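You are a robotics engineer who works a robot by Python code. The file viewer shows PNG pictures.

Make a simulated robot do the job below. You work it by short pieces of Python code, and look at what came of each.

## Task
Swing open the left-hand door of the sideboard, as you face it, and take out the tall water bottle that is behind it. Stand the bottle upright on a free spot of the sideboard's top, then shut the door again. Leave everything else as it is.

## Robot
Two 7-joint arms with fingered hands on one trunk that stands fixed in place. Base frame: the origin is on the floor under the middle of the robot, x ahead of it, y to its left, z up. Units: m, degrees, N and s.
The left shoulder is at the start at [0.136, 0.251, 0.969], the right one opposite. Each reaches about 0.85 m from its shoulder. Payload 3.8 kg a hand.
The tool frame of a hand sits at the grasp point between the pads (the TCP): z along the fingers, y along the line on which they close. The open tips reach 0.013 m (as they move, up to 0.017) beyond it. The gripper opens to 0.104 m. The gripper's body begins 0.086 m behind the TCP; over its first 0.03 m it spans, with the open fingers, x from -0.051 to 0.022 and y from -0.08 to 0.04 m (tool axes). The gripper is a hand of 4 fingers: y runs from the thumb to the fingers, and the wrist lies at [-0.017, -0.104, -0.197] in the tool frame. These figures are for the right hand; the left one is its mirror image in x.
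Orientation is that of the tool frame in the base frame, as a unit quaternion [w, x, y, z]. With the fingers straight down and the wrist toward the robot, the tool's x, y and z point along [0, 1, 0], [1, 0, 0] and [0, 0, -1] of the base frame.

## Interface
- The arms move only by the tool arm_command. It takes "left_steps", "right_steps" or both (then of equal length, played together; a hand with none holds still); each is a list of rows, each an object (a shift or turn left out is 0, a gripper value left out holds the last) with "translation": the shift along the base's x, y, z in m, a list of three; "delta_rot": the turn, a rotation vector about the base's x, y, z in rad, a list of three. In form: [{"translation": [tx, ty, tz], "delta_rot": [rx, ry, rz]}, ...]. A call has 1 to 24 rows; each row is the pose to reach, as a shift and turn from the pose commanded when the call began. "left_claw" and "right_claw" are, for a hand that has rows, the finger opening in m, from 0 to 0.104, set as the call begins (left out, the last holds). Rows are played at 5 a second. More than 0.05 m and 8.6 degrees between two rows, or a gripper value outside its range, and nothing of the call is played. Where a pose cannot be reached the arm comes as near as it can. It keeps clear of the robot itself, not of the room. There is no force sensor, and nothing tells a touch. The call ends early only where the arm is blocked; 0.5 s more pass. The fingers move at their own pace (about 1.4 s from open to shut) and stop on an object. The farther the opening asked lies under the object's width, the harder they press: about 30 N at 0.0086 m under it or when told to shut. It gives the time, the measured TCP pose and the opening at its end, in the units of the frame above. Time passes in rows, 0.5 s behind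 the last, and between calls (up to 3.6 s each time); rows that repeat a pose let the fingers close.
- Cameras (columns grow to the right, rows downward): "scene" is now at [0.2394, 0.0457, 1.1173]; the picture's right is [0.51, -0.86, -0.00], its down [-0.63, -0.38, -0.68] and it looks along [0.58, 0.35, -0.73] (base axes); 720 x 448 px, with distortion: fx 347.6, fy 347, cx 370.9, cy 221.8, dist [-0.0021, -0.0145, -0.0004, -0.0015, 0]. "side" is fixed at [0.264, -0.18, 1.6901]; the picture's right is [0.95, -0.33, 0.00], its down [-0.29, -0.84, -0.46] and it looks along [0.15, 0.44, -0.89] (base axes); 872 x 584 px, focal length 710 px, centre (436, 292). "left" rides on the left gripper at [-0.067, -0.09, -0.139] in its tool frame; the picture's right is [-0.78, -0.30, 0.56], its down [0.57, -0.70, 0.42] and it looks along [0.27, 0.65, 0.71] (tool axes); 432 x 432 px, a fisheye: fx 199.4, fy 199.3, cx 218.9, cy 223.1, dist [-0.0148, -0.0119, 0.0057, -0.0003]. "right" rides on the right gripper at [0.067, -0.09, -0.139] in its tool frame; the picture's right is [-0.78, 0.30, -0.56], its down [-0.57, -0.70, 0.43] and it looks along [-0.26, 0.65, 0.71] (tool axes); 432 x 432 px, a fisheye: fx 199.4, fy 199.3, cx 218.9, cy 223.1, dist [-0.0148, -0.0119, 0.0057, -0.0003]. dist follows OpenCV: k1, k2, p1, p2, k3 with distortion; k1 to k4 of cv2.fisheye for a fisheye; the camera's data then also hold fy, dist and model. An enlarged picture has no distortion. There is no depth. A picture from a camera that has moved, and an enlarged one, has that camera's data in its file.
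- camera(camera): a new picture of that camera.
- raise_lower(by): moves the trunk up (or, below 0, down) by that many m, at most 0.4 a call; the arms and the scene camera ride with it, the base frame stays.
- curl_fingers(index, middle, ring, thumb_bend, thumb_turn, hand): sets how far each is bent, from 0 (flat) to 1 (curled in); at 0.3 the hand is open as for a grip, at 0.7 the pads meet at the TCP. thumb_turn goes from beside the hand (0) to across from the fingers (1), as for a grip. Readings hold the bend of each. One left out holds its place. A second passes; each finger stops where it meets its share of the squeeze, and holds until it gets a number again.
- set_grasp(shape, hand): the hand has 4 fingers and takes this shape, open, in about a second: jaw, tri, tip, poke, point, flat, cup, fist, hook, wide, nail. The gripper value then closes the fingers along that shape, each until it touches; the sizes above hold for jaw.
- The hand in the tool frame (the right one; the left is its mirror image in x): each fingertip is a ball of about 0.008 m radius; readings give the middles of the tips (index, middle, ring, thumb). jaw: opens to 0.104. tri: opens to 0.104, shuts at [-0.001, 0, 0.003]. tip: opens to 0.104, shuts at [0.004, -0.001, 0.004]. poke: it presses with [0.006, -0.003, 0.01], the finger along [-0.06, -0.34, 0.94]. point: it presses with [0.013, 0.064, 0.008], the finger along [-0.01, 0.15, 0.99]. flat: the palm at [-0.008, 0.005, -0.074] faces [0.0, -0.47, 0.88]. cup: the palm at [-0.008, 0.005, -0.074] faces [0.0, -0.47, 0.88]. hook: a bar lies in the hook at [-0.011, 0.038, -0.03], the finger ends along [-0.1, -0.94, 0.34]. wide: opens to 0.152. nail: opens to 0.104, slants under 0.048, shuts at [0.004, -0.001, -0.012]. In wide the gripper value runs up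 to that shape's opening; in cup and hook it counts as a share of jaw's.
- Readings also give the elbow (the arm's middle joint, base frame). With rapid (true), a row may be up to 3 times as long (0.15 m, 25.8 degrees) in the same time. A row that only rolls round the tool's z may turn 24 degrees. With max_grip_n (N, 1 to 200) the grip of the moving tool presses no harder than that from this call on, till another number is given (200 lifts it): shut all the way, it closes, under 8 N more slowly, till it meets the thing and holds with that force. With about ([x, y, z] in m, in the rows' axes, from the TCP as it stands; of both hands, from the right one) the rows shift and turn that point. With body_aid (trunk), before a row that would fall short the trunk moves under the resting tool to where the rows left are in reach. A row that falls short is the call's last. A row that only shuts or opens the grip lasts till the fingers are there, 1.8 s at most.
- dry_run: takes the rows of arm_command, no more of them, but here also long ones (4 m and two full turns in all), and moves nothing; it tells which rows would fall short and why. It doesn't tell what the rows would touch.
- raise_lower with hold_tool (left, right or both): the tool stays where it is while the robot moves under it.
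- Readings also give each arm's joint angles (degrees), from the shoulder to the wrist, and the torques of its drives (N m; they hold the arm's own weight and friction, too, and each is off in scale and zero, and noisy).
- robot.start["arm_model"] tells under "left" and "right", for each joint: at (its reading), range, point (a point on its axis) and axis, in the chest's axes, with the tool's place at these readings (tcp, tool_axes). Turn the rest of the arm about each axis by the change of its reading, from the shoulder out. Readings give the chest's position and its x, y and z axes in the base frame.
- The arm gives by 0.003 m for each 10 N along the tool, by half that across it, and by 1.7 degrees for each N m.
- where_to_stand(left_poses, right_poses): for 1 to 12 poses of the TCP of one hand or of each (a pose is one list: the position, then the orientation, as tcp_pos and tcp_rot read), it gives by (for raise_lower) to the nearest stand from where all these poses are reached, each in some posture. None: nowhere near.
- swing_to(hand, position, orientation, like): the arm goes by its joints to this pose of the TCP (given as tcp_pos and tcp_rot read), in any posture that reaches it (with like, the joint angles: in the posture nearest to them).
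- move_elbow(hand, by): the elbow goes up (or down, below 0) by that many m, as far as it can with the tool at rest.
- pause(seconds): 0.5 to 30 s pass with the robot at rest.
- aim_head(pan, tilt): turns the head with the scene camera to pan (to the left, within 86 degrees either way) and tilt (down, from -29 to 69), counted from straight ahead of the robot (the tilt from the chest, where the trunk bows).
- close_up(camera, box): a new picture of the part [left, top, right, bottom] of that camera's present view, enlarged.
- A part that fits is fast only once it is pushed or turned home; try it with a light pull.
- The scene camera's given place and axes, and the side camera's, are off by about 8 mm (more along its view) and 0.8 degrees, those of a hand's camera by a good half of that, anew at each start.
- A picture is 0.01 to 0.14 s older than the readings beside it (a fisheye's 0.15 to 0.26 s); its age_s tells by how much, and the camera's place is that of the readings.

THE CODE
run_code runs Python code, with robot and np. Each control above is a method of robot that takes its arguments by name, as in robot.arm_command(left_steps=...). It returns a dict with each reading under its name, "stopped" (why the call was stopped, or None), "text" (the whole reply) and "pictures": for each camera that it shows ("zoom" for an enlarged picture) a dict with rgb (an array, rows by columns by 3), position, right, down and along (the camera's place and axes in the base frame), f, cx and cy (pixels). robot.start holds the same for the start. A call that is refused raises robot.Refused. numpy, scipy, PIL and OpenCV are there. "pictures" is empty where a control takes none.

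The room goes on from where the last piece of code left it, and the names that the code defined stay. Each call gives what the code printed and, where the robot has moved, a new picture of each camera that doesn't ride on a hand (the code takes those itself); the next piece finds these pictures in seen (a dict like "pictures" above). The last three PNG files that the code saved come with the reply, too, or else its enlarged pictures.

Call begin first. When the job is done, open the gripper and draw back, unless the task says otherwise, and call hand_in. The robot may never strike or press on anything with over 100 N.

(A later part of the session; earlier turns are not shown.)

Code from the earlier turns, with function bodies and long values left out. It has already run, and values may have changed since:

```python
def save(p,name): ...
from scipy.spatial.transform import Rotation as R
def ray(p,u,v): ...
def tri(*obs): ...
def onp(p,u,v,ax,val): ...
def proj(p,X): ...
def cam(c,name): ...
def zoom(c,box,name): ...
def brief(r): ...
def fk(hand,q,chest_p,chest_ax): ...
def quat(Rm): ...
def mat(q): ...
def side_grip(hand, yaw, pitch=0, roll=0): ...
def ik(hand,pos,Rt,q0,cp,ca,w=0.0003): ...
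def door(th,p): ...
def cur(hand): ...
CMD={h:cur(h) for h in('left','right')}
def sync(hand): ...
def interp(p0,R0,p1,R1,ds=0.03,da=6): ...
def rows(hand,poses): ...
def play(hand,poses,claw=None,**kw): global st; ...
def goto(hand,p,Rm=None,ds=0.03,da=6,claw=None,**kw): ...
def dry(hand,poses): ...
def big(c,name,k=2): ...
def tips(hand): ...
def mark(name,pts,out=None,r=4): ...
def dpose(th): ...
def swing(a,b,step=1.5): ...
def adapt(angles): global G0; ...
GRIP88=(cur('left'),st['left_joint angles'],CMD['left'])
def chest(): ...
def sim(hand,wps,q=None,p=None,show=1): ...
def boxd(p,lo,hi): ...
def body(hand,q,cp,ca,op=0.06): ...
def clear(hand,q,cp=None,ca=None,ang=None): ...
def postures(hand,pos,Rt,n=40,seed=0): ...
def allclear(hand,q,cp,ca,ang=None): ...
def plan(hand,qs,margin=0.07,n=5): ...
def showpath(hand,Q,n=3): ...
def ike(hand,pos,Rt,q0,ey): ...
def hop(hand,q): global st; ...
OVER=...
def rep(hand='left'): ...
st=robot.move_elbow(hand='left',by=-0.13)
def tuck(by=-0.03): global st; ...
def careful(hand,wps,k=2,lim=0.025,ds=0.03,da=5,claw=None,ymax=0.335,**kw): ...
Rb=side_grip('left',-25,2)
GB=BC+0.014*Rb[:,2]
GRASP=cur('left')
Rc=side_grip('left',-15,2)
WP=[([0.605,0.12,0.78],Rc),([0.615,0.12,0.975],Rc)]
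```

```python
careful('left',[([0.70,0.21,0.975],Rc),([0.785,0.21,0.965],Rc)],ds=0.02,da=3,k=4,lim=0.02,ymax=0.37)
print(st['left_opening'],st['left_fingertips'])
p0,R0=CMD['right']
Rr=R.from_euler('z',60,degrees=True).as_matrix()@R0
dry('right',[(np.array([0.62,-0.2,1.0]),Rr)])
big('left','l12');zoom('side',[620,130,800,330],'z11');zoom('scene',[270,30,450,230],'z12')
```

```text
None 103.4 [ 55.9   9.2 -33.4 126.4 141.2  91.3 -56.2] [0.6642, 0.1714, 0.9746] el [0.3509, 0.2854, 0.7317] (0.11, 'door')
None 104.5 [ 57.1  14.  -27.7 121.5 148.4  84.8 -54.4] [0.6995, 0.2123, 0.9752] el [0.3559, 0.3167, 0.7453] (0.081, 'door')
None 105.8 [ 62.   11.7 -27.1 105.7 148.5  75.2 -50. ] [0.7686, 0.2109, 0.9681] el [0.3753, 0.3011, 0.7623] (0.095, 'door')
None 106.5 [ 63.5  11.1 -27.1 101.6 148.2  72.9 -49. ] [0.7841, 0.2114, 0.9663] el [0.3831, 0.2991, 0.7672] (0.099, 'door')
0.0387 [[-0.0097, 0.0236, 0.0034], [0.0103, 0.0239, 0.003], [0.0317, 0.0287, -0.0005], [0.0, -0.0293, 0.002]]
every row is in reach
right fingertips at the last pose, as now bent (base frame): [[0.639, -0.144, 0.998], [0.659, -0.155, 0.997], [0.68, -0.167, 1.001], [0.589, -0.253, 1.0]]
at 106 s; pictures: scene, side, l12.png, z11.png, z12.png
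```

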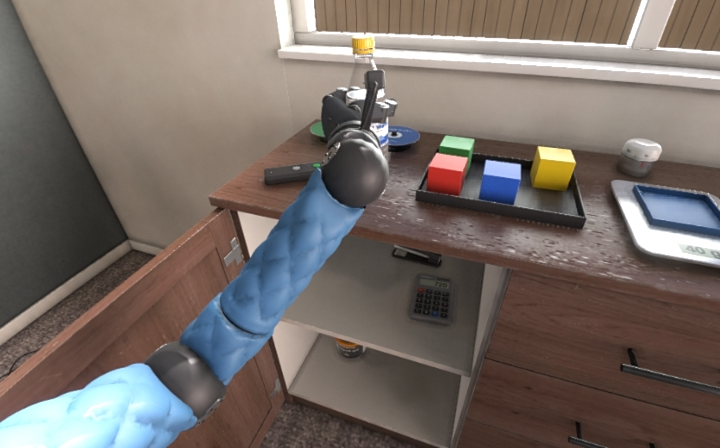

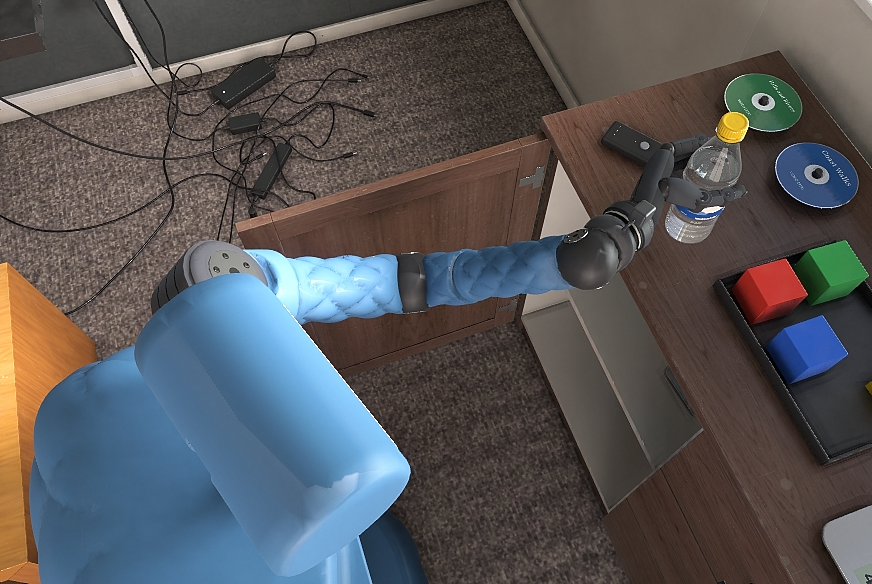

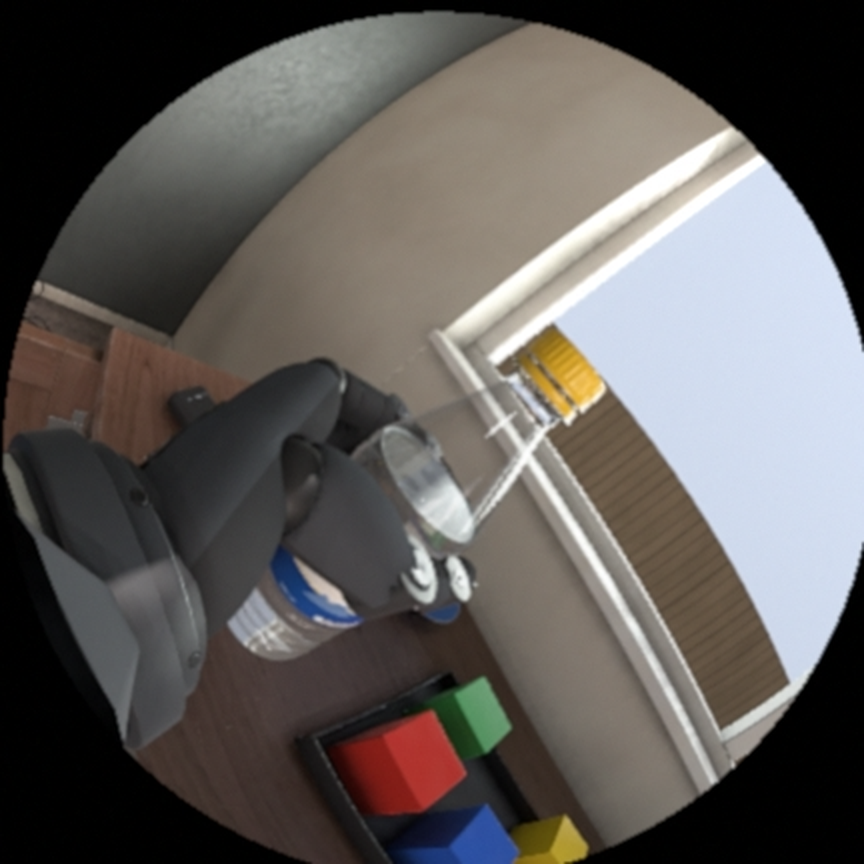

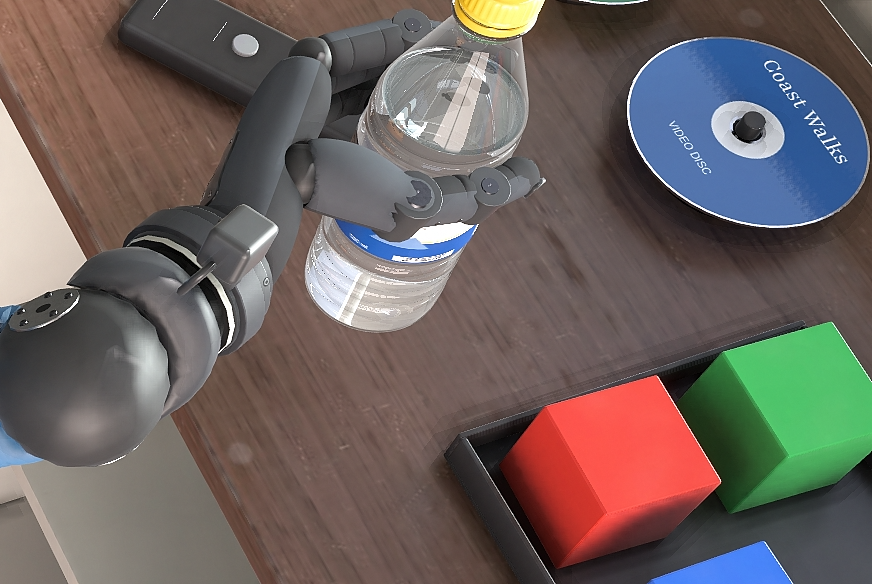

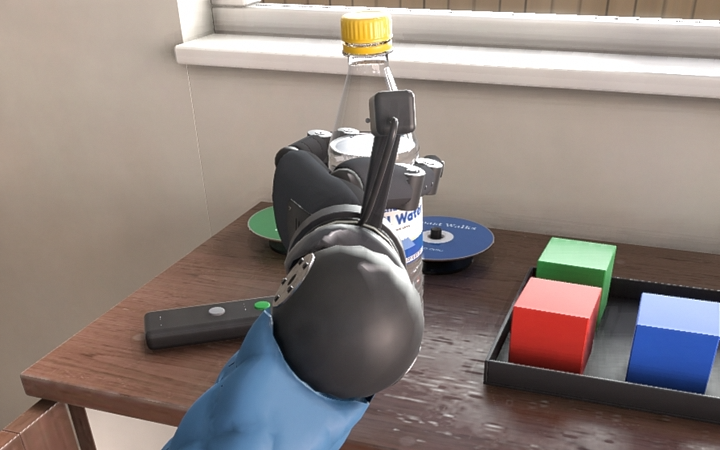

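```python
goto('right',[0.62,-0.2,1.03],Rr);goto('right',[0.68,-0.1,0.96],Rr);brief(st)
p=big('right','r2')
uv=proj('r2',[[0.765,0.215,0.93]])[0];print(uv)
zoom('right',[int(uv[0]-70),int(uv[1]-70),int(uv[0]+70),int(uv[1]+70)],'rz2')
zoom('side',[640,100,780,260],'z11')
```

```text
stopped None t 111.2
left [0.7844, 0.213, 0.9649] [0.688, 0.093, 0.714, -0.089] 0.0391 q [63.6, 11.7, -27.7, 101.8, 148.6, 73.2, -48.4] tq [18.58, 0.23, 3.18, 6.55, -1.13, -1.47, 0.01] el [0.382, 0.3029, 0.7726]
right [0.6798, -0.0999, 0.9625] [-0.002, 0.26, 0.966, -0.002] 0.1036 q [115.7, 26.0, -66.3, 71.0, 96.1, -81.9, -12.3] tq [18.39, 0.63, 7.64, 0.53, 0.01, 0.71, 0.13] el [0.4319, -0.3686, 1.024]
chest [0.121, 0.0012, 0.9776] [-0.127, 0.629]
[223.86126188 118.01717708]
at 111 s; pictures: scene, side, r2.png, rz2.png, z11.png
```

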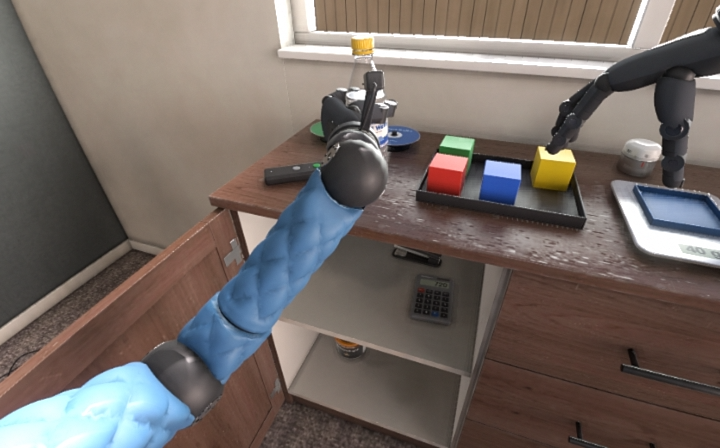

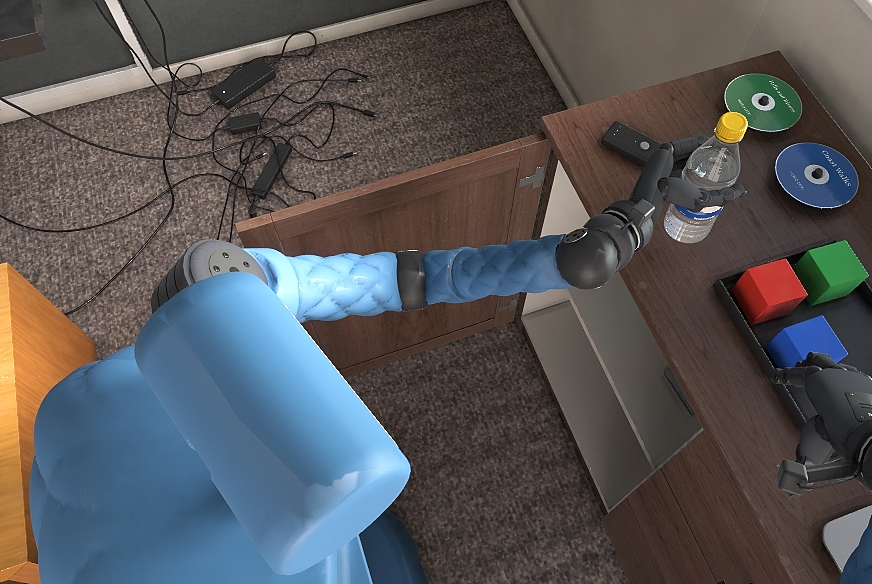

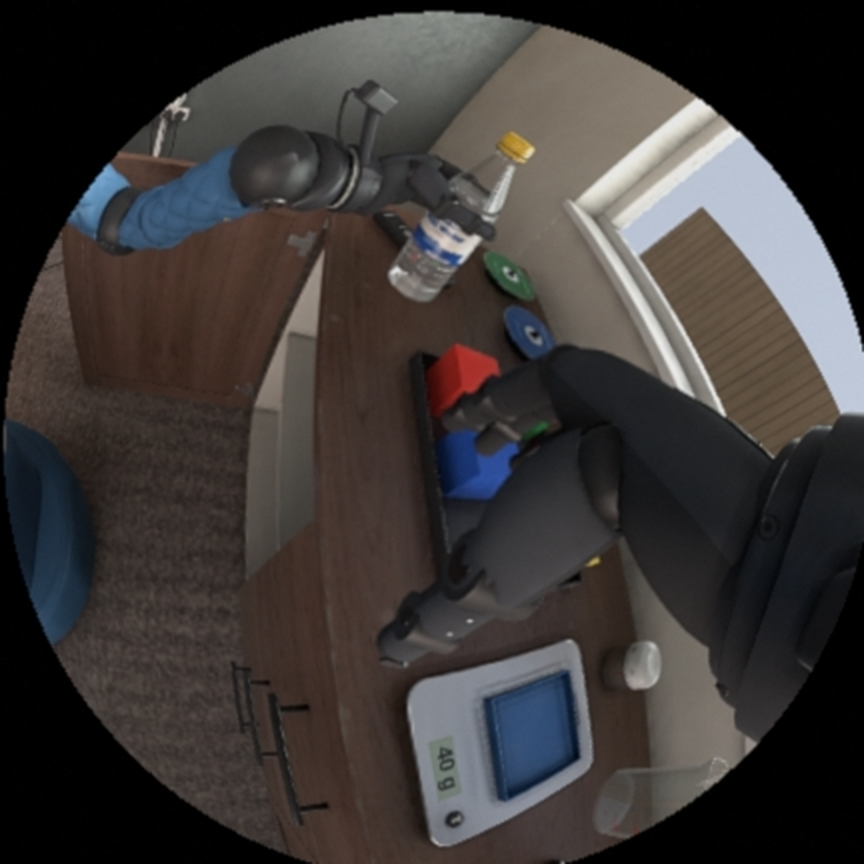

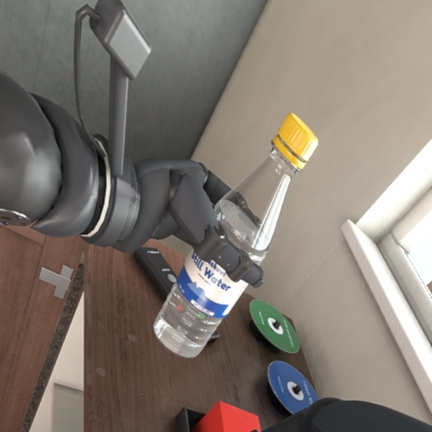

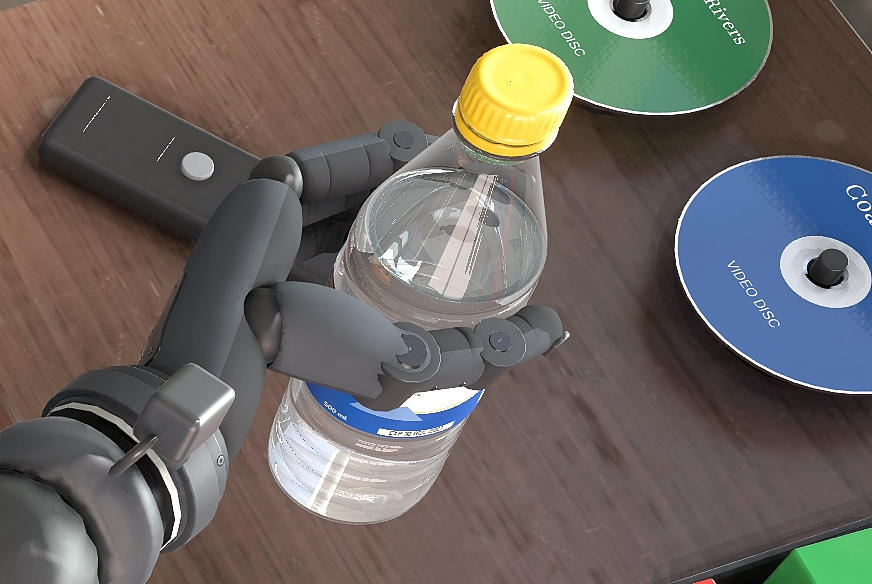

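```python
ct=tri(('rz2',304,127),('z11',523,83));bt=tri(('rz2',181,337),('z11',350,452));print(ct,bt)
print('cap w scene',tri(('rz2',304,127),('z11',523,83),('z12',366,14)))
ax=ct[0]-bt[0];print(ax,np.degrees(np.arctan2(ax[:2],ax[2])))
def plane(p,a,b):
    o,d1=ray(p,*a);o,d2=ray(p,*b);n=np.cross(d1,d2);return n/np.linalg.norm(n)
n1=plane('rz2',(297,138),(184,331));n2=plane('z11',(523,83),(354,446))
a=np.cross(n1,n2);a/=a[2];print('axis',a,np.degrees(np.arctan(a[:2])))
print('tray corner',tri(('r2',414/2,355/2),('side0',714,282)),'cd',tri(('rz2',297,390),('z11',827,262)))
print('remote grey',tri(('z3',612,115),('z12',217,312)), 'top corner',tri(('z3',398,57),('z12',20,376),('l12',114/2,328/2)))
print('TCP',cur('left')[0],'grasp z',GRASP[0])
```

```text
(array([0.7607, 0.224 , 1.0639]), [0.0009, 0.0009]) (array([0.7747, 0.2215, 0.8512]), [0.0001, 0.0001])
cap w scene (array([0.7597, 0.2244, 1.0674]), [0.0039, 0.0023, 0.0056])
[-0.014   0.0025  0.2127] [-3.76579942  0.67340317]
axis [-0.07478702  0.00085001  1.        ] [-4.2770185   0.04870187]
tray corner (array([0.7874, 0.1409, 0.8123]), [0.0008, 0.0008]) cd (array([1.0182, 0.2514, 0.8284]), [0.0006, 0.0006])
remote grey (array([0.7991, 0.387 , 0.8236]), [0.0021, 0.0021]) top corner (array([0.6879, 0.5165, 0.789 ]), [0.0017, 0.0067, 0.0051])
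TCP [0.7844 0.213  0.9649] grasp z [0.7714 0.178  0.5529]
at 111 s; pictures: none, as the robot has not moved
```

```python
Rd=R.from_rotvec([0,np.radians(4.0),0]).as_matrix()@Rc
goto('left',[0.785,0.207,0.935],Rd,ds=0.008,da=1.2);rep();print(st['left_joint torques'],st['left_opening'])
uv=proj('r2',[[0.765,0.215,0.90]])[0]
RB=[int(uv[0]-60),int(uv[1]-60),int(uv[0]+60),int(uv[1]+60)]
zoom('right',RB,'rz2')
zoom('side',[630,115,770,275],'z11')
```

```text
None 112.7 [ 61.6  11.3 -27.9 101.5 149.5  74.7 -49.5] [0.7849, 0.2093, 0.9333] el [0.373, 0.3015, 0.7593] (0.082, 'top')
[18.52, 0.45, 3.03, 6.57, -1.15, -1.51, 0.03] 0.0388
at 113 s; pictures: scene, side, rz2.png, z11.png
```

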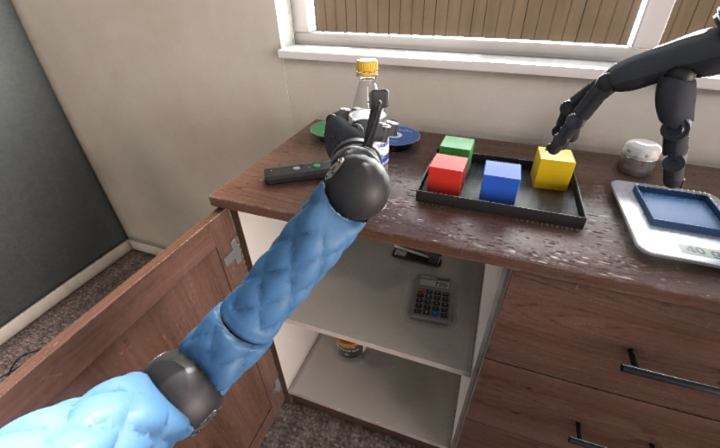

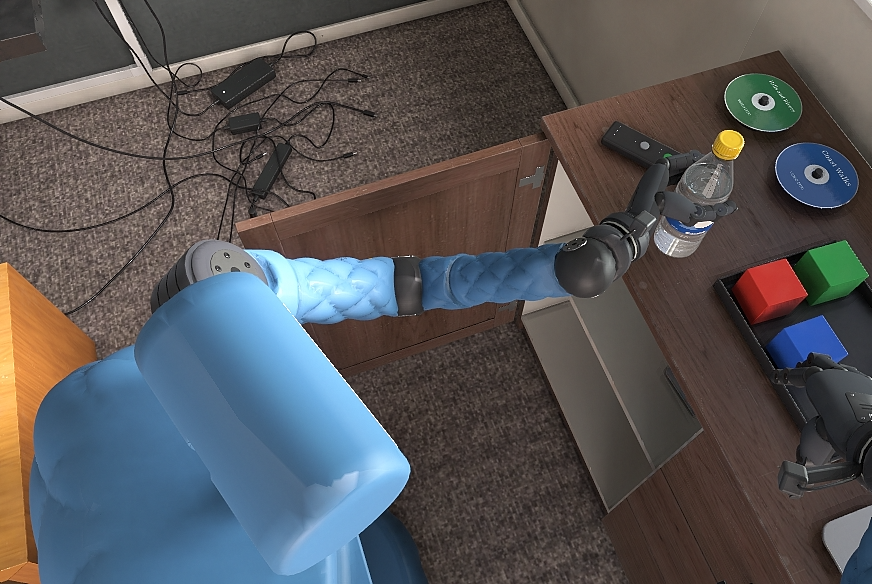

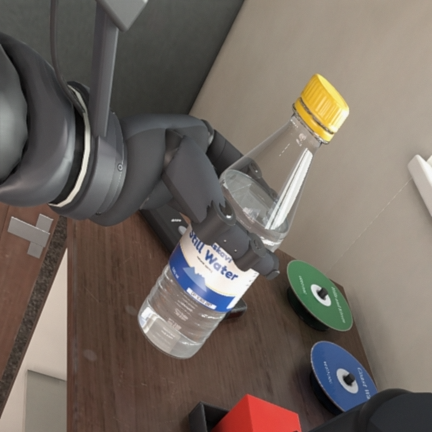

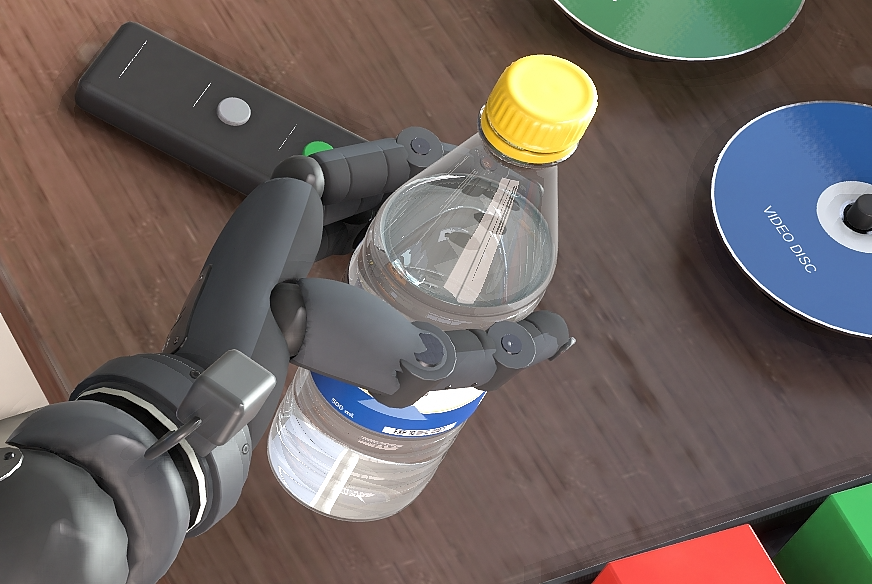

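```python
ct=tri(('rz2',333,92),('z11',549,92));bt=tri(('rz2',172,331),('z11',349,450));ax=ct[0]-bt[0];print(ct,bt,np.degrees(np.arctan2(ax[:2],ax[2])))
base=None
for z in np.arange(0.931,0.905,-0.002):
    play('left',[(np.array([0.785,0.207,z]),Rd)])
    tq=np.array(st['left_joint torques'])
    if base is None: base=tq
    print(round(z,3),st['left_tcp_pos'],tq,st['left_opening'])
    if base[0]-tq[0]>3.0 and base[3]-tq[3]>1.6: print('contact');break
zoom('right',RB,'rz2')
zoom('side',[630,115,770,275],'z11')
```

```text
(array([0.7651, 0.2199, 1.0361]), [0.0019, 0.0019]) (array([0.7638, 0.2174, 0.8235]), [0.0017, 0.0017]) [0.35034612 0.67371988]
0.931 [0.785, 0.2083, 0.9316] [18.45 -0.46  2.87  6.47 -1.18 -1.53  0.04] 0.0392
0.929 [0.7844, 0.2076, 0.9294] [17.59  0.5   2.95  6.7  -1.28 -1.45  0.05] 0.0388
0.927 [0.7851, 0.2063, 0.9266] [17.51  0.47  3.04  6.72 -1.1  -1.56  0.04] 0.0388
0.925 [0.7856, 0.2072, 0.9243] [18.39 -0.47  2.91  6.69 -1.2  -1.45  0.03] 0.039
0.923 [0.7855, 0.2086, 0.9233] [17.78  0.52  2.94  6.63 -1.21 -1.51  0.03] 0.0391
0.921 [0.7845, 0.2079, 0.9216] [17.47  0.51  3.28  6.65 -1.14 -1.55  0.1 ] 0.0388
0.919 [0.7831, 0.2067, 0.9205] [16.39  0.09  2.33  5.72 -0.71 -1.11 -0.01] 0.0393
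0.917 [0.7826, 0.2068, 0.9202] [13.25  0.61  1.97  3.36 -0.16 -0.26 -0.11] 0.0397
contact
at 119 s; pictures: scene, side, rz2.png, z11.png
```

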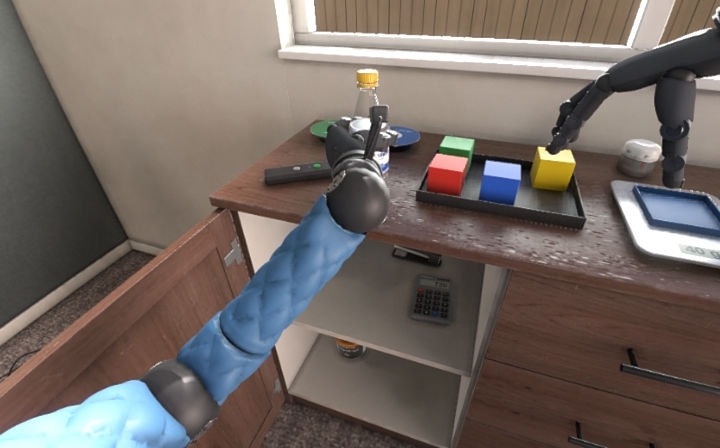

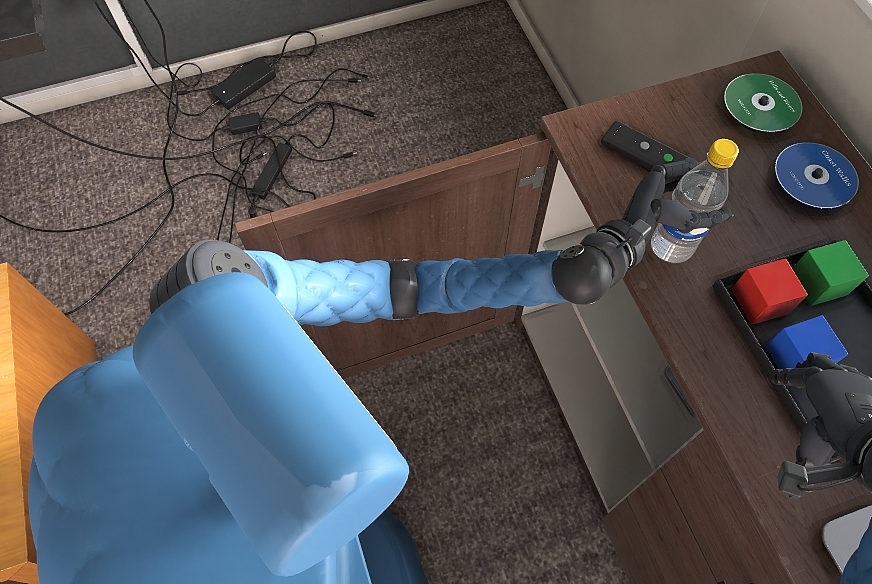

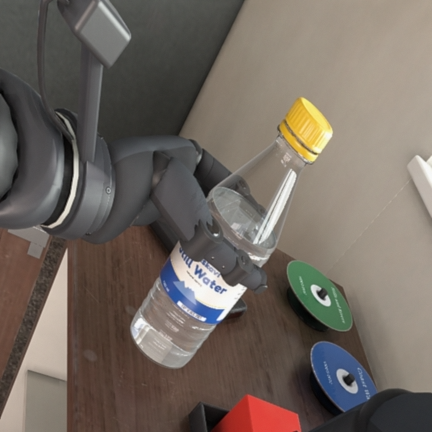

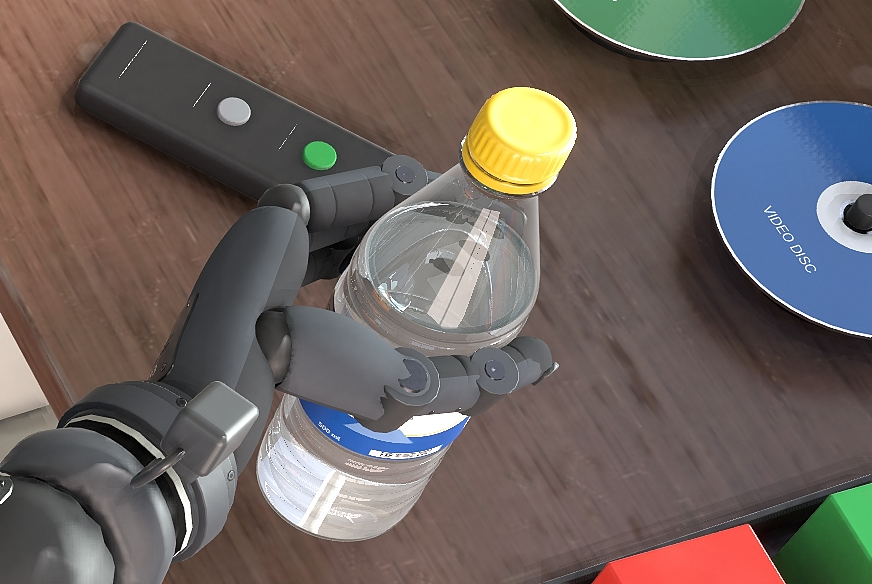

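```python
pp=np.array([0.784,0.207,0.918])
play('left',[(pp,Rd)]*3,claw=0.06)
play('left',[(pp,Rd)]*3,claw=0.08)
play('left',[(pp,Rd)]*4,claw=0.104);rep();print(st['left_opening'])
zoom('right',RB,'rz2')
zoom('side',[630,115,770,275],'z11')
```

```text
None 127.1 [ 59.6  11.5 -28.2 101.6 148.3  73.6 -48.2] [0.7828, 0.208, 0.9189] el [0.3677, 0.3033, 0.7504] (0.066, 'top')
0.0931
at 127 s; pictures: scene, side, rz2.png, z11.png
```

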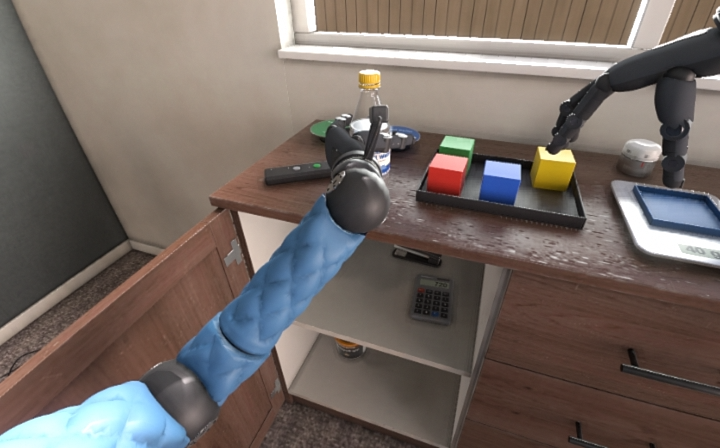

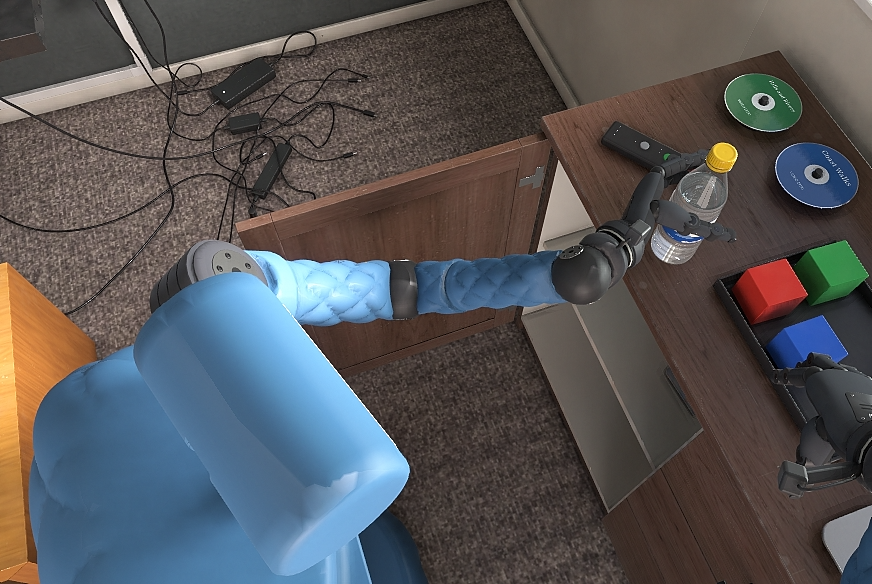

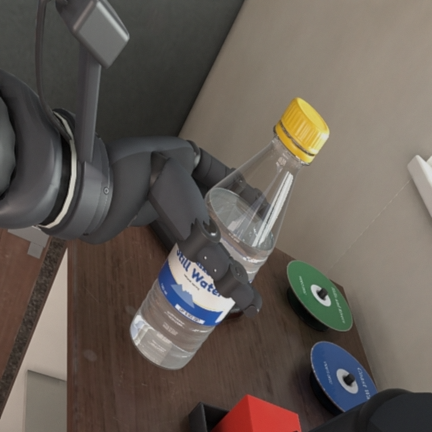

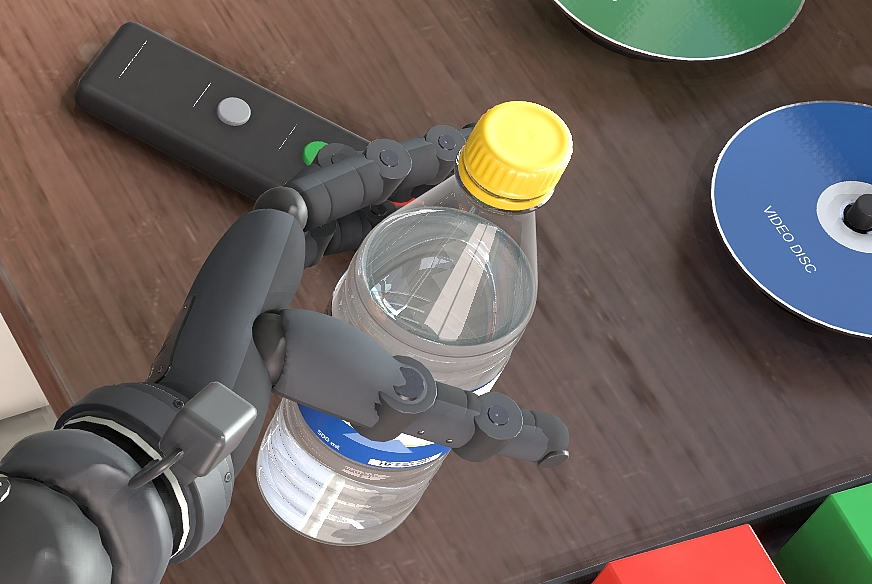

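```python
d=Rc[:,2].copy();d[2]=0;d/=np.linalg.norm(d)
goto('left',pp-0.04*d+[0,-0.002,0.002],Rd,ds=0.008);rep();print(st['left_opening'])
careful('left',[(pp-0.13*d+[0,-0.005,0.02],Rc)],ds=0.015,k=3,lim=0.02,ymax=0.345)
zoom('right',RB,'rz2')
zoom('side',[630,115,770,275],'z11')
```

```text
None 130.8 [ 55.3  13.7 -27.2 111.3 149.   77.8 -50.9] [0.7443, 0.218, 0.9203] el [0.348, 0.3123, 0.7358] (0.068, 'top')
0.0931
None 131.9 [ 51.8  16.1 -27.1 120.  148.5  81.  -51.2] [0.7073, 0.2255, 0.9289] el [0.3324, 0.3252, 0.7258] (0.068, 'door')
None 133.1 [ 47.6  18.3 -26.3 128.7 147.5  83.5 -52.4] [0.6697, 0.2331, 0.9347] el [0.3085, 0.3411, 0.7164] (0.055, 'door')
None 133.8 [ 46.6  18.9 -26.1 131.2 147.4  84.3 -53. ] [0.6581, 0.2367, 0.9381] el [0.3041, 0.3415, 0.7111] (0.051, 'door')
at 134 s; pictures: scene, side, rz2.png, z11.png
```

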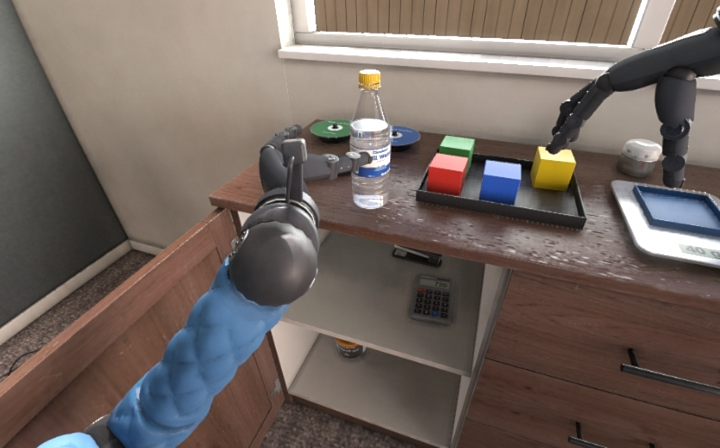

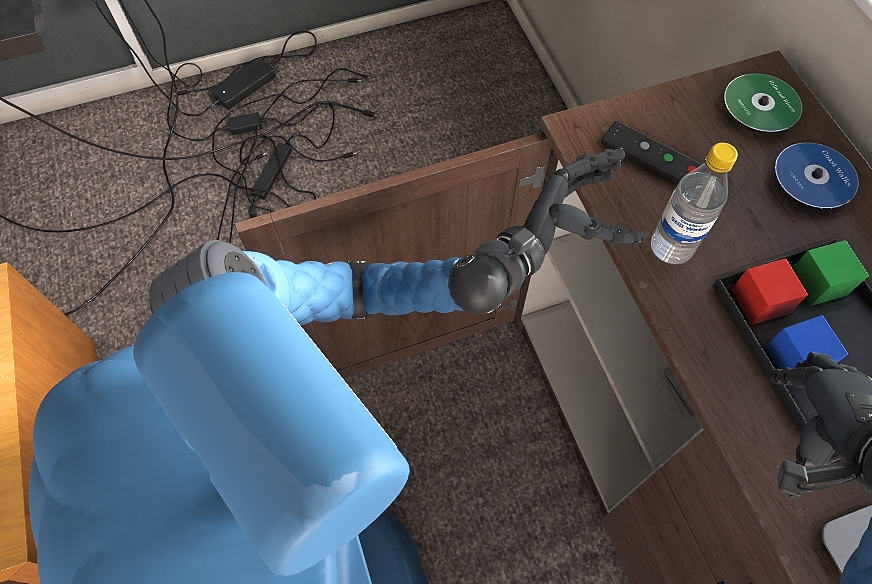

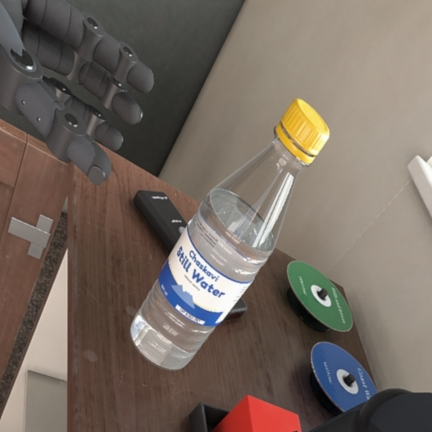

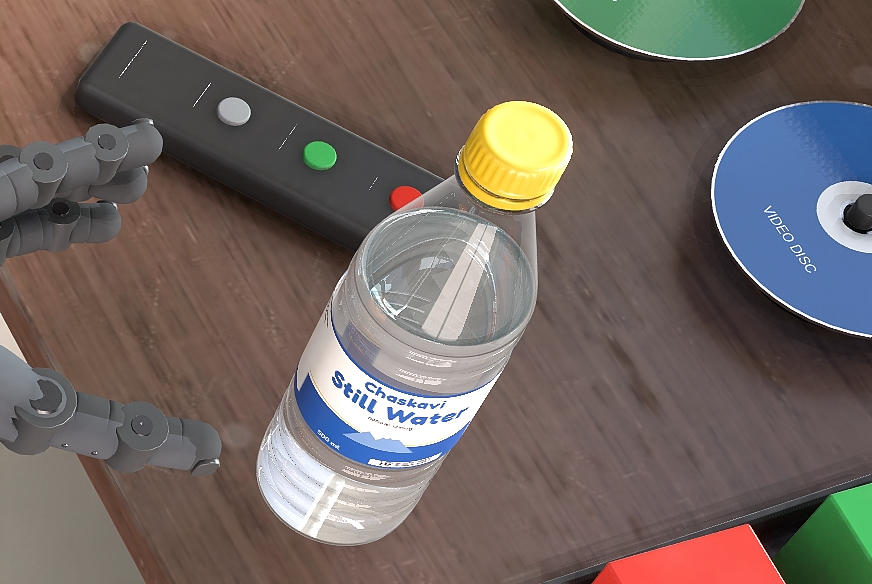

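```python
goto('right',[0.60,-0.27,1.05],Rr)
cp,ca=chest()
def camgap(q):
    a,b,c=fk('left',q,cp,ca);p=a+b@np.array([-0.067,-0.09,-0.139]);u=c[3]-c[5];t=np.clip((p-c[5])@u/(u@u),0,1);return np.linalg.norm(p-c[5]-t*u)
print('old',camgap(np.array(GRIP88[1])),'now',camgap(np.array(st['left_joint angles'])))
G0=np.array([0.660,-0.015,0.655])
for yaw0,pit in [(-15,0),(-15,15),(-15,25),(-10,30),(-15,35)]:
    print(yaw0,pit);q=np.array([0,90,-80,70,50,100,85.])
    for th in (87,75,60,45,30,15,0):
        q,e,c=ik('left',door(th,G0),side_grip('left',yaw0-th,pit),q,cp,ca)
        print('  ',th,q.round(),round(e,4),'el',c[3].round(2),'wr',c[5].round(2),'cam',round(camgap(q),3))
print(onp('side88',243,217,2,0.775),onp(seen['side'],237,222,2,0.775))
```

```text
old 0.009363916473659127 now 0.10267135134247028
-15 0
   87 [  7.  83. -79.  61.  25. 110. 100.] 0.0 el [0.13 0.56 0.9 ] wr [0.12 0.71 0.64] cam 0.013
   75 [  3.  89. -82.  92.  36.  92.  82.] 0.0 el [0.13 0.57 0.93] wr [0.09 0.58 0.64] cam 0.054
   60 [  2.  82. -82. 116.  53.  75.  59.] 0.0 el [0.12 0.56 0.9 ] wr [0.09 0.43 0.64] cam 0.088
   45 [  5.  63. -77. 126.  75.  65.  30.] 0.0 el [0.1  0.52 0.8 ] wr [0.12 0.27 0.64] cam 0.102
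   30 [ 12.  36. -71. 121.  93.  66.   5.] 0.0 el [0.12 0.41 0.69] wr [0.2  0.13 0.64] cam 0.103
   15 [ 23.  11. -63. 101. 100.  71.  -3.] 0.0 el [0.17 0.28 0.65] wr [0.31 0.02 0.64] cam 0.103
   0 [ 40. -10. -55.  66. 102.  76.   4.] 0.0 el [0.27 0.17 0.69] wr [ 0.44 -0.07  0.64] cam 0.103
-15 15
   87 [  1.  93. -77.  73.  27.  98.  87.] 0.0 el [0.14 0.57 0.96] wr [0.12 0.7  0.69] cam 0.042
   75 [ -1.  98. -81. 102.  41.  81.  70.] 0.0 el [0.14 0.57 0.98] wr [0.09 0.58 0.69] cam 0.075
   60 [ -0.  91. -81. 126.  62.  66.  44.] 0.0 el [0.13 0.57 0.95] wr [0.09 0.42 0.69] cam 0.099
   45 [  5.  68. -77. 137.  91.  61.   8.] 0.0 el [0.11 0.54 0.82] wr [0.13 0.27 0.69] cam 0.103
   30 [ 15.  37. -72. 131. 112.  71. -18.] 0.0 el [0.13 0.42 0.7 ] wr [0.2  0.13 0.69] cam 0.103
   15 [ 26.  12. -65. 110. 117.  79. -24.] 0.0 el [0.19 0.29 0.65] wr [0.31 0.02 0.69] cam 0.103
   0 [ 42.  -8. -56.  76. 119.  81. -17.] 0.0 el [0.28 0.18 0.69] wr [ 0.45 -0.07  0.69] cam 0.103
-15 25
   87 [ -1. 100. -77.  81.  30.  89.  78.] 0.0 el [0.15 0.57 0.99] wr [0.12 0.69 0.72] cam 0.06
   75 [ -2. 104. -82. 109.  45.  75.  61.] 0.0 el [0.15 0.57 1.02] wr [0.09 0.57 0.72] cam 0.087
   60 [ -0.  96. -82. 133.  70.  61.  33.] 0.0 el [0.14 0.57 0.97] wr [0.09 0.41 0.72] cam 0.102
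   45 [  7.  69. -79. 144. 104.  63.  -8.] 0.0002 el [0.11 0.54 0.83] wr [0.13 0.26 0.72] cam 0.103
   30 [ 18.  36. -73. 136. 123.  78. -32.] 0.0 el [0.14 0.41 0.69] wr [0.21 0.12 0.72] cam 0.103
   15 [ 29.  11. -65. 114. 128.  87. -36.] 0.0 el [0.21 0.28 0.66] wr [0.32 0.01 0.72] cam 0.103
   0 [ 44.  -8. -56.  80. 129.  87. -28.] 0.0 el [0.29 0.18 0.7 ] wr [ 0.45 -0.07  0.72] cam 0.103
-10 30
   87 [ -3. 103. -81.  87.  38.  86.  71.] 0.0 el [0.15 0.57 1.01] wr [0.1  0.68 0.74] cam 0.07
   75 [ -2. 106. -85. 114.  52.  73.  54.] 0.0 el [0.16 0.57 1.03] wr [0.08 0.56 0.74] cam 0.092
   60 [ -1.  96. -84. 138.  78.  64.  22.] 0.0 el [0.14 0.57 0.97] wr [0.08 0.39 0.74] cam 0.103
   45 [-50.  17. -10. 144. 135.   9. -64.] 0.0111 el [-0.14  0.34  0.83] wr [0.12 0.24 0.72] cam 0.103
   30 [-29.  -9. -30. 137. 127.  32. -82.] 0.0 el [-0.08  0.18  0.74] wr [0.21 0.1  0.74] cam 0.103
   15 [ -2. -22. -35. 112. 105.  53. -62.] 0.0 el [0.06 0.11 0.69] wr [ 0.32 -0.01  0.74] cam 0.103
   0 [ 35. -23. -37.  76. 111.  79. -39.] 0.0 el [0.24 0.11 0.7 ] wr [ 0.47 -0.09  0.74] cam 0.103
-15 35
   87 [ -1. 106. -80.  89.  34.  81.  69.] 0.0 el [0.16 0.57 1.03] wr [0.12 0.68 0.75] cam 0.077
   75 [  0. 109. -85. 116.  50.  68.  52.] 0.0 el [0.16 0.56 1.05] wr [0.09 0.56 0.75] cam 0.096
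   60 [  2. 100. -85. 140.  80.  58.  19.] 0.0 el [0.14 0.57 0.99] wr [0.09 0.4  0.75] cam 0.103
   45 [-48.  23. -10. 144. 145.  11. -74.] 0.0222 el [-0.13  0.37  0.82] wr [0.13 0.25 0.72] cam 0.103
   30 [-25.  -5. -31. 140. 138.  41. -93.] 0.0 el [-0.06  0.21  0.72] wr [0.22 0.11 0.75] cam 0.103
   15 [ -2. -23. -34. 116. 115.  53. -76.] 0.0 el [0.06 0.11 0.69] wr [0.33 0.   0.75] cam 0.103
   0 [ 33. -23. -34.  81. 115.  76. -50.] 0.0 el [0.24 0.11 0.7 ] wr [ 0.47 -0.07  0.75] cam 0.103
[0.1818 0.492  0.775 ] [0.1712 0.486  0.775 ]
at 138 s; pictures: scene, side
```

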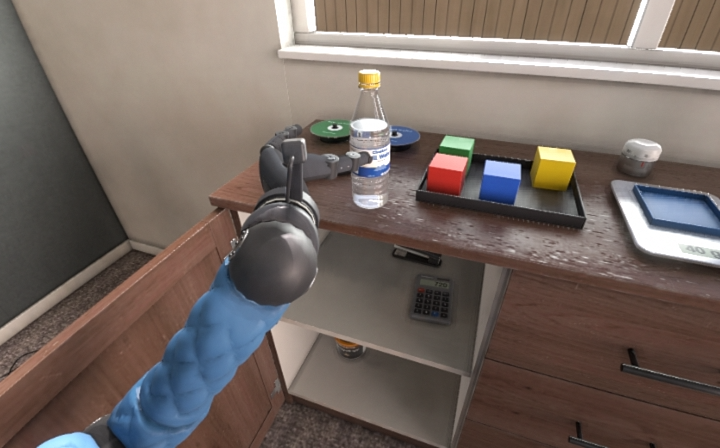

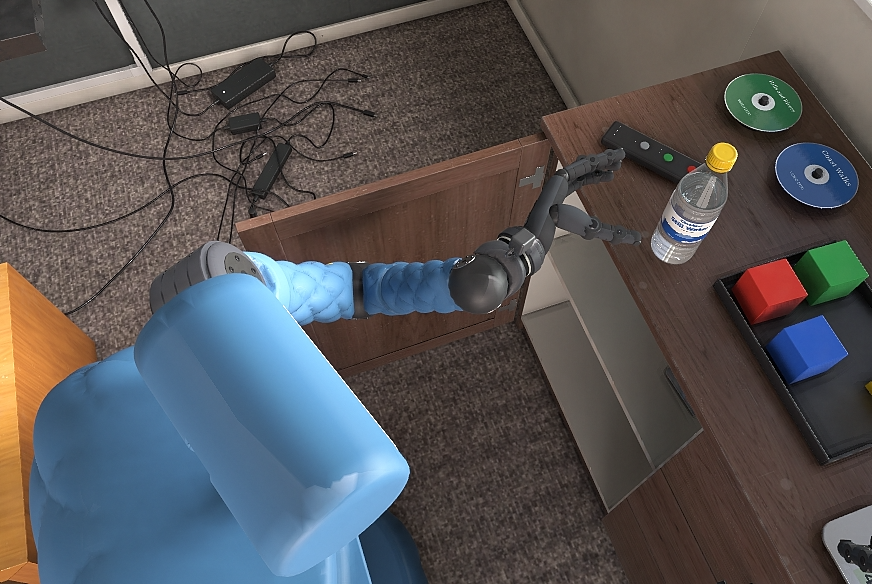

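```python
careful('left',[([0.61,0.20,0.99],side_grip('left',-15,-8)),([0.61,0.14,1.14],side_grip('left',-20,-40))],ds=0.03,k=3,lim=0.03,ymax=0.35,claw=0.055)
TH=87.3;DOORANG=TH
GH=door(TH,G0);RH=side_grip('left',-13-TH,32)
PRE=GH+np.array([0.005,0.075,0.035])
cp,ca=chest()
qpre,e,c=ik('left',PRE,RH,np.array([-1,106,-75,80,34,81,69.]),cp,ca);print(qpre.round(),e,camgap(qpre))
Q=np.array([st['left_joint angles'],OVER[4],OVER[3],OVER[2],OVER[1],(np.array(OVER[1])+qpre)/2,qpre]);showpath('left',Q,2)
```

```text
None 140.9 [ 48.2  13.3 -32.2 138.1 136.   87.5 -52.5] [0.6105, 0.2006, 0.9896] el [0.3128, 0.3106, 0.709] (0.085, 'door')
None 142.7 [ 56.   12.5 -36.3 133.8 131.   83.2 -41.9] [0.609, 0.1768, 1.0555] el [0.351, 0.3018, 0.7365] (0.093, 'door')
None 144.0 [ 66.3  12.  -41.6 126.9 125.6  81.  -28.8] [0.6103, 0.1494, 1.1197] el [0.3884, 0.299, 0.7749] (0.1, 'door')
None 144.7 [ 70.3  12.5 -44.1 123.8 124.   81.1 -22.9] [0.6093, 0.1408, 1.1395] el [0.4012, 0.3009, 0.794] (0.1, 'door')
[ -3. 102. -79.  68.  35.  98.  80.] 4.032005501340349e-07 0.047894719811119396
[ 75.  14. -42. 111. 104.  63.  -4.] tcp [0.6  0.14 1.21] el [0.41 0.31 0.82] wr [0.5  0.1  1.01] (0.098, 'door')
[ 80.  15. -40.  98.  85.  45.  15.] tcp [0.62 0.1  1.24] el [0.43 0.31 0.84] wr [0.57 0.12 1.03] (0.1, 'door')
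-
[ 86.  32. -48.  94.  80.  45.  28.] tcp [0.64 0.16 1.23] el [0.41 0.4  0.88] wr [0.6  0.22 1.02] (0.061, 'door')
[ 92.  50. -55.  90.  75.  45.  40.] tcp [0.66 0.25 1.23] el [0.36 0.48 0.93] wr [0.6  0.35 1.03] (0.091, 'door')
-
[ 87.  68. -55.  88.  70.  45.  52.] tcp [0.66 0.39 1.19] el [0.28 0.54 0.94] wr [0.56 0.48 1.01] (0.108, 'door')
[ 82.  85. -55.  85.  65.  45.  65.] tcp [0.62 0.51 1.16] el [0.19 0.57 0.96] wr [0.48 0.6  1.01] (0.132, 'door')
-
[ 59.  92. -50.  78.  68.  51.  78.] tcp [0.61 0.6  1.05] el [0.16 0.57 0.97] wr [0.44 0.67 0.93] (0.138, 'door')
[ 36.  98. -45.  70.  70.  57.  90.] tcp [0.58 0.67 0.98] el [0.15 0.57 1.  ] wr [0.38 0.73 0.9 ] (0.155, 'door')
-
[ 26.  99. -54.  70.  61.  67.  87.] tcp [0.53 0.64 0.86] el [0.15 0.57 1.  ] wr [0.33 0.74 0.83] (0.125, 'door')
[ 16. 100. -62.  69.  53.  78.  85.] tcp [0.44 0.61 0.75] el [0.15 0.57 1.  ] wr [0.27 0.74 0.79] (0.111, 'door')
-
[  7. 101. -71.  69.  44.  88.  82.] tcp [0.32 0.59 0.69] el [0.15 0.57 1.  ] wr [0.19 0.75 0.77] (0.087, 'handle')
[ -3. 102. -79.  68.  35.  98.  80.] tcp [0.19 0.57 0.69] el [0.15 0.57 1.01] wr [0.12 0.76 0.78] (0.051, 'handle')
-
at 145 s; pictures: scene, side
```

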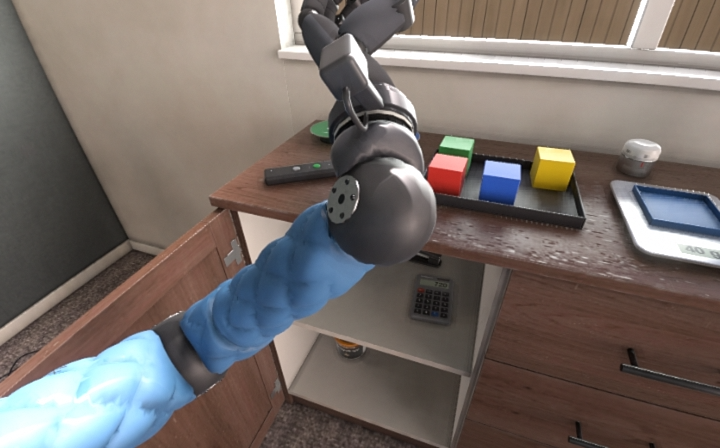

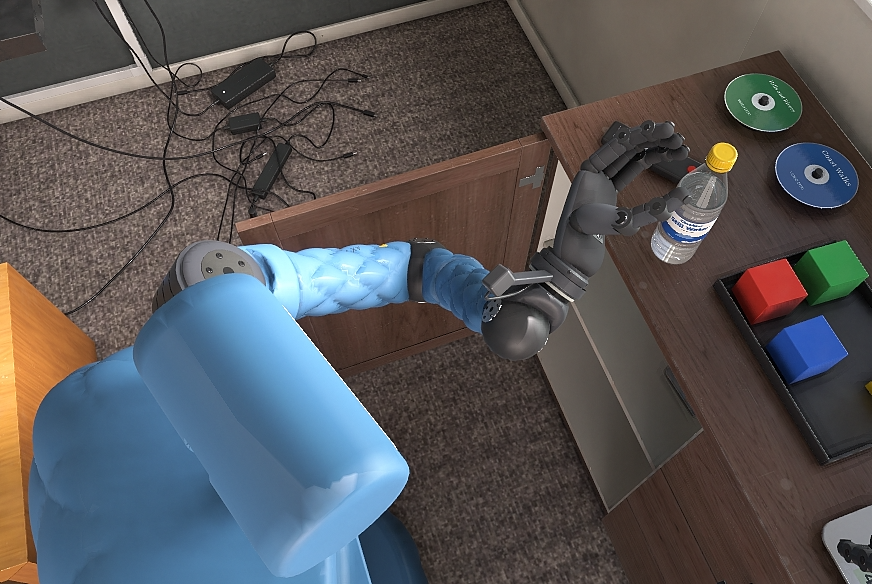

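```python
BACK=[[96,26.9,-63.8,98.9,101.1,65.5,15.5],[99.8,53.3,-66.5,91.5,82.5,50.5,37.2],[71.5,85.1,-44.8,85.6,64.2,45,65.1],[36,99.7,-46,71.3,71.7,57.7,89.4]]
for q in BACK:
    if not hop('left',q): break
RH=side_grip('left',-8-TH,36)
PRE=GH+np.array([0.005,0.07,0.04]);RP=side_grip('left',-4-TH,44)
cp,ca=chest()
qpre,e,c=ik('left',PRE,RP,np.array([-1,106,-75,80,34,81,69.]),cp,ca);print(qpre.round(),e,camgap(qpre))
qg,e,c=ik('left',GH,RH,qpre,cp,ca);print(qg.round(),e,camgap(qg))
showpath('left',np.array([st['left_joint angles'],qpre]),6)
robot.aim_head(pan=45,tilt=55)
```

```text
None 146.3 [ 97.2  27.5 -65.   99.9 102.   66.3  14.7] [0.6099, 0.1005, 1.2444] el [0.4296, 0.3763, 0.9263] (0.114, 'door')
None 148.7 [100.1  53.7 -66.6  92.8  83.6  50.4  36. ] [0.6526, 0.2506, 1.2327] el [0.3454, 0.4944, 0.9542] (0.121, 'door')
None 150.5 [ 72.2  85.9 -46.2  86.5  65.5  45.3  64.3] [0.6174, 0.5113, 1.1532] el [0.1842, 0.5719, 0.9617] (0.132, 'door')
None 152.7 [ 37.3 101.3 -47.7  72.5  73.   58.3  89.4] [0.5745, 0.6676, 0.9915] el [0.1418, 0.5731, 1.0151] (0.161, 'door')
[  0. 113. -89.  86.  47.  87.  67.] 2.54564604963578e-07 0.0722705748499584
[  0. 107. -85.  92.  41.  81.  66.] 9.913480250189907e-08 0.07862029403172512
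[ 31. 103. -55.  75.  69.  63.  86.] tcp [0.55 0.65 0.9 ] el [0.14 0.57 1.02] wr [0.34 0.73 0.87] (0.147, 'door')
[ 25. 105. -62.  77.  64.  68.  82.] tcp [0.5  0.63 0.82] el [0.14 0.57 1.03] wr [0.3  0.73 0.83] (0.115, 'door')
[ 19. 107. -68.  79.  60.  73.  78.] tcp [0.44 0.61 0.76] el [0.14 0.57 1.04] wr [0.25 0.73 0.81] (0.108, 'door')
[ 12. 109. -75.  82.  56.  77.  75.] tcp [0.36 0.59 0.71] el [0.15 0.56 1.04] wr [0.2  0.73 0.8 ] (0.103, 'door')
[  6. 111. -82.  84.  51.  82.  71.] tcp [0.27 0.58 0.69] el [0.16 0.56 1.05] wr [0.14 0.72 0.8 ] (0.054, 'handle')
[  0. 113. -89.  86.  47.  87.  67.] tcp [0.19 0.56 0.69] el [0.16 0.56 1.06] wr [0.09 0.72 0.82] (0.054, 'handle')
-
at 154 s; pictures: scene, side
```

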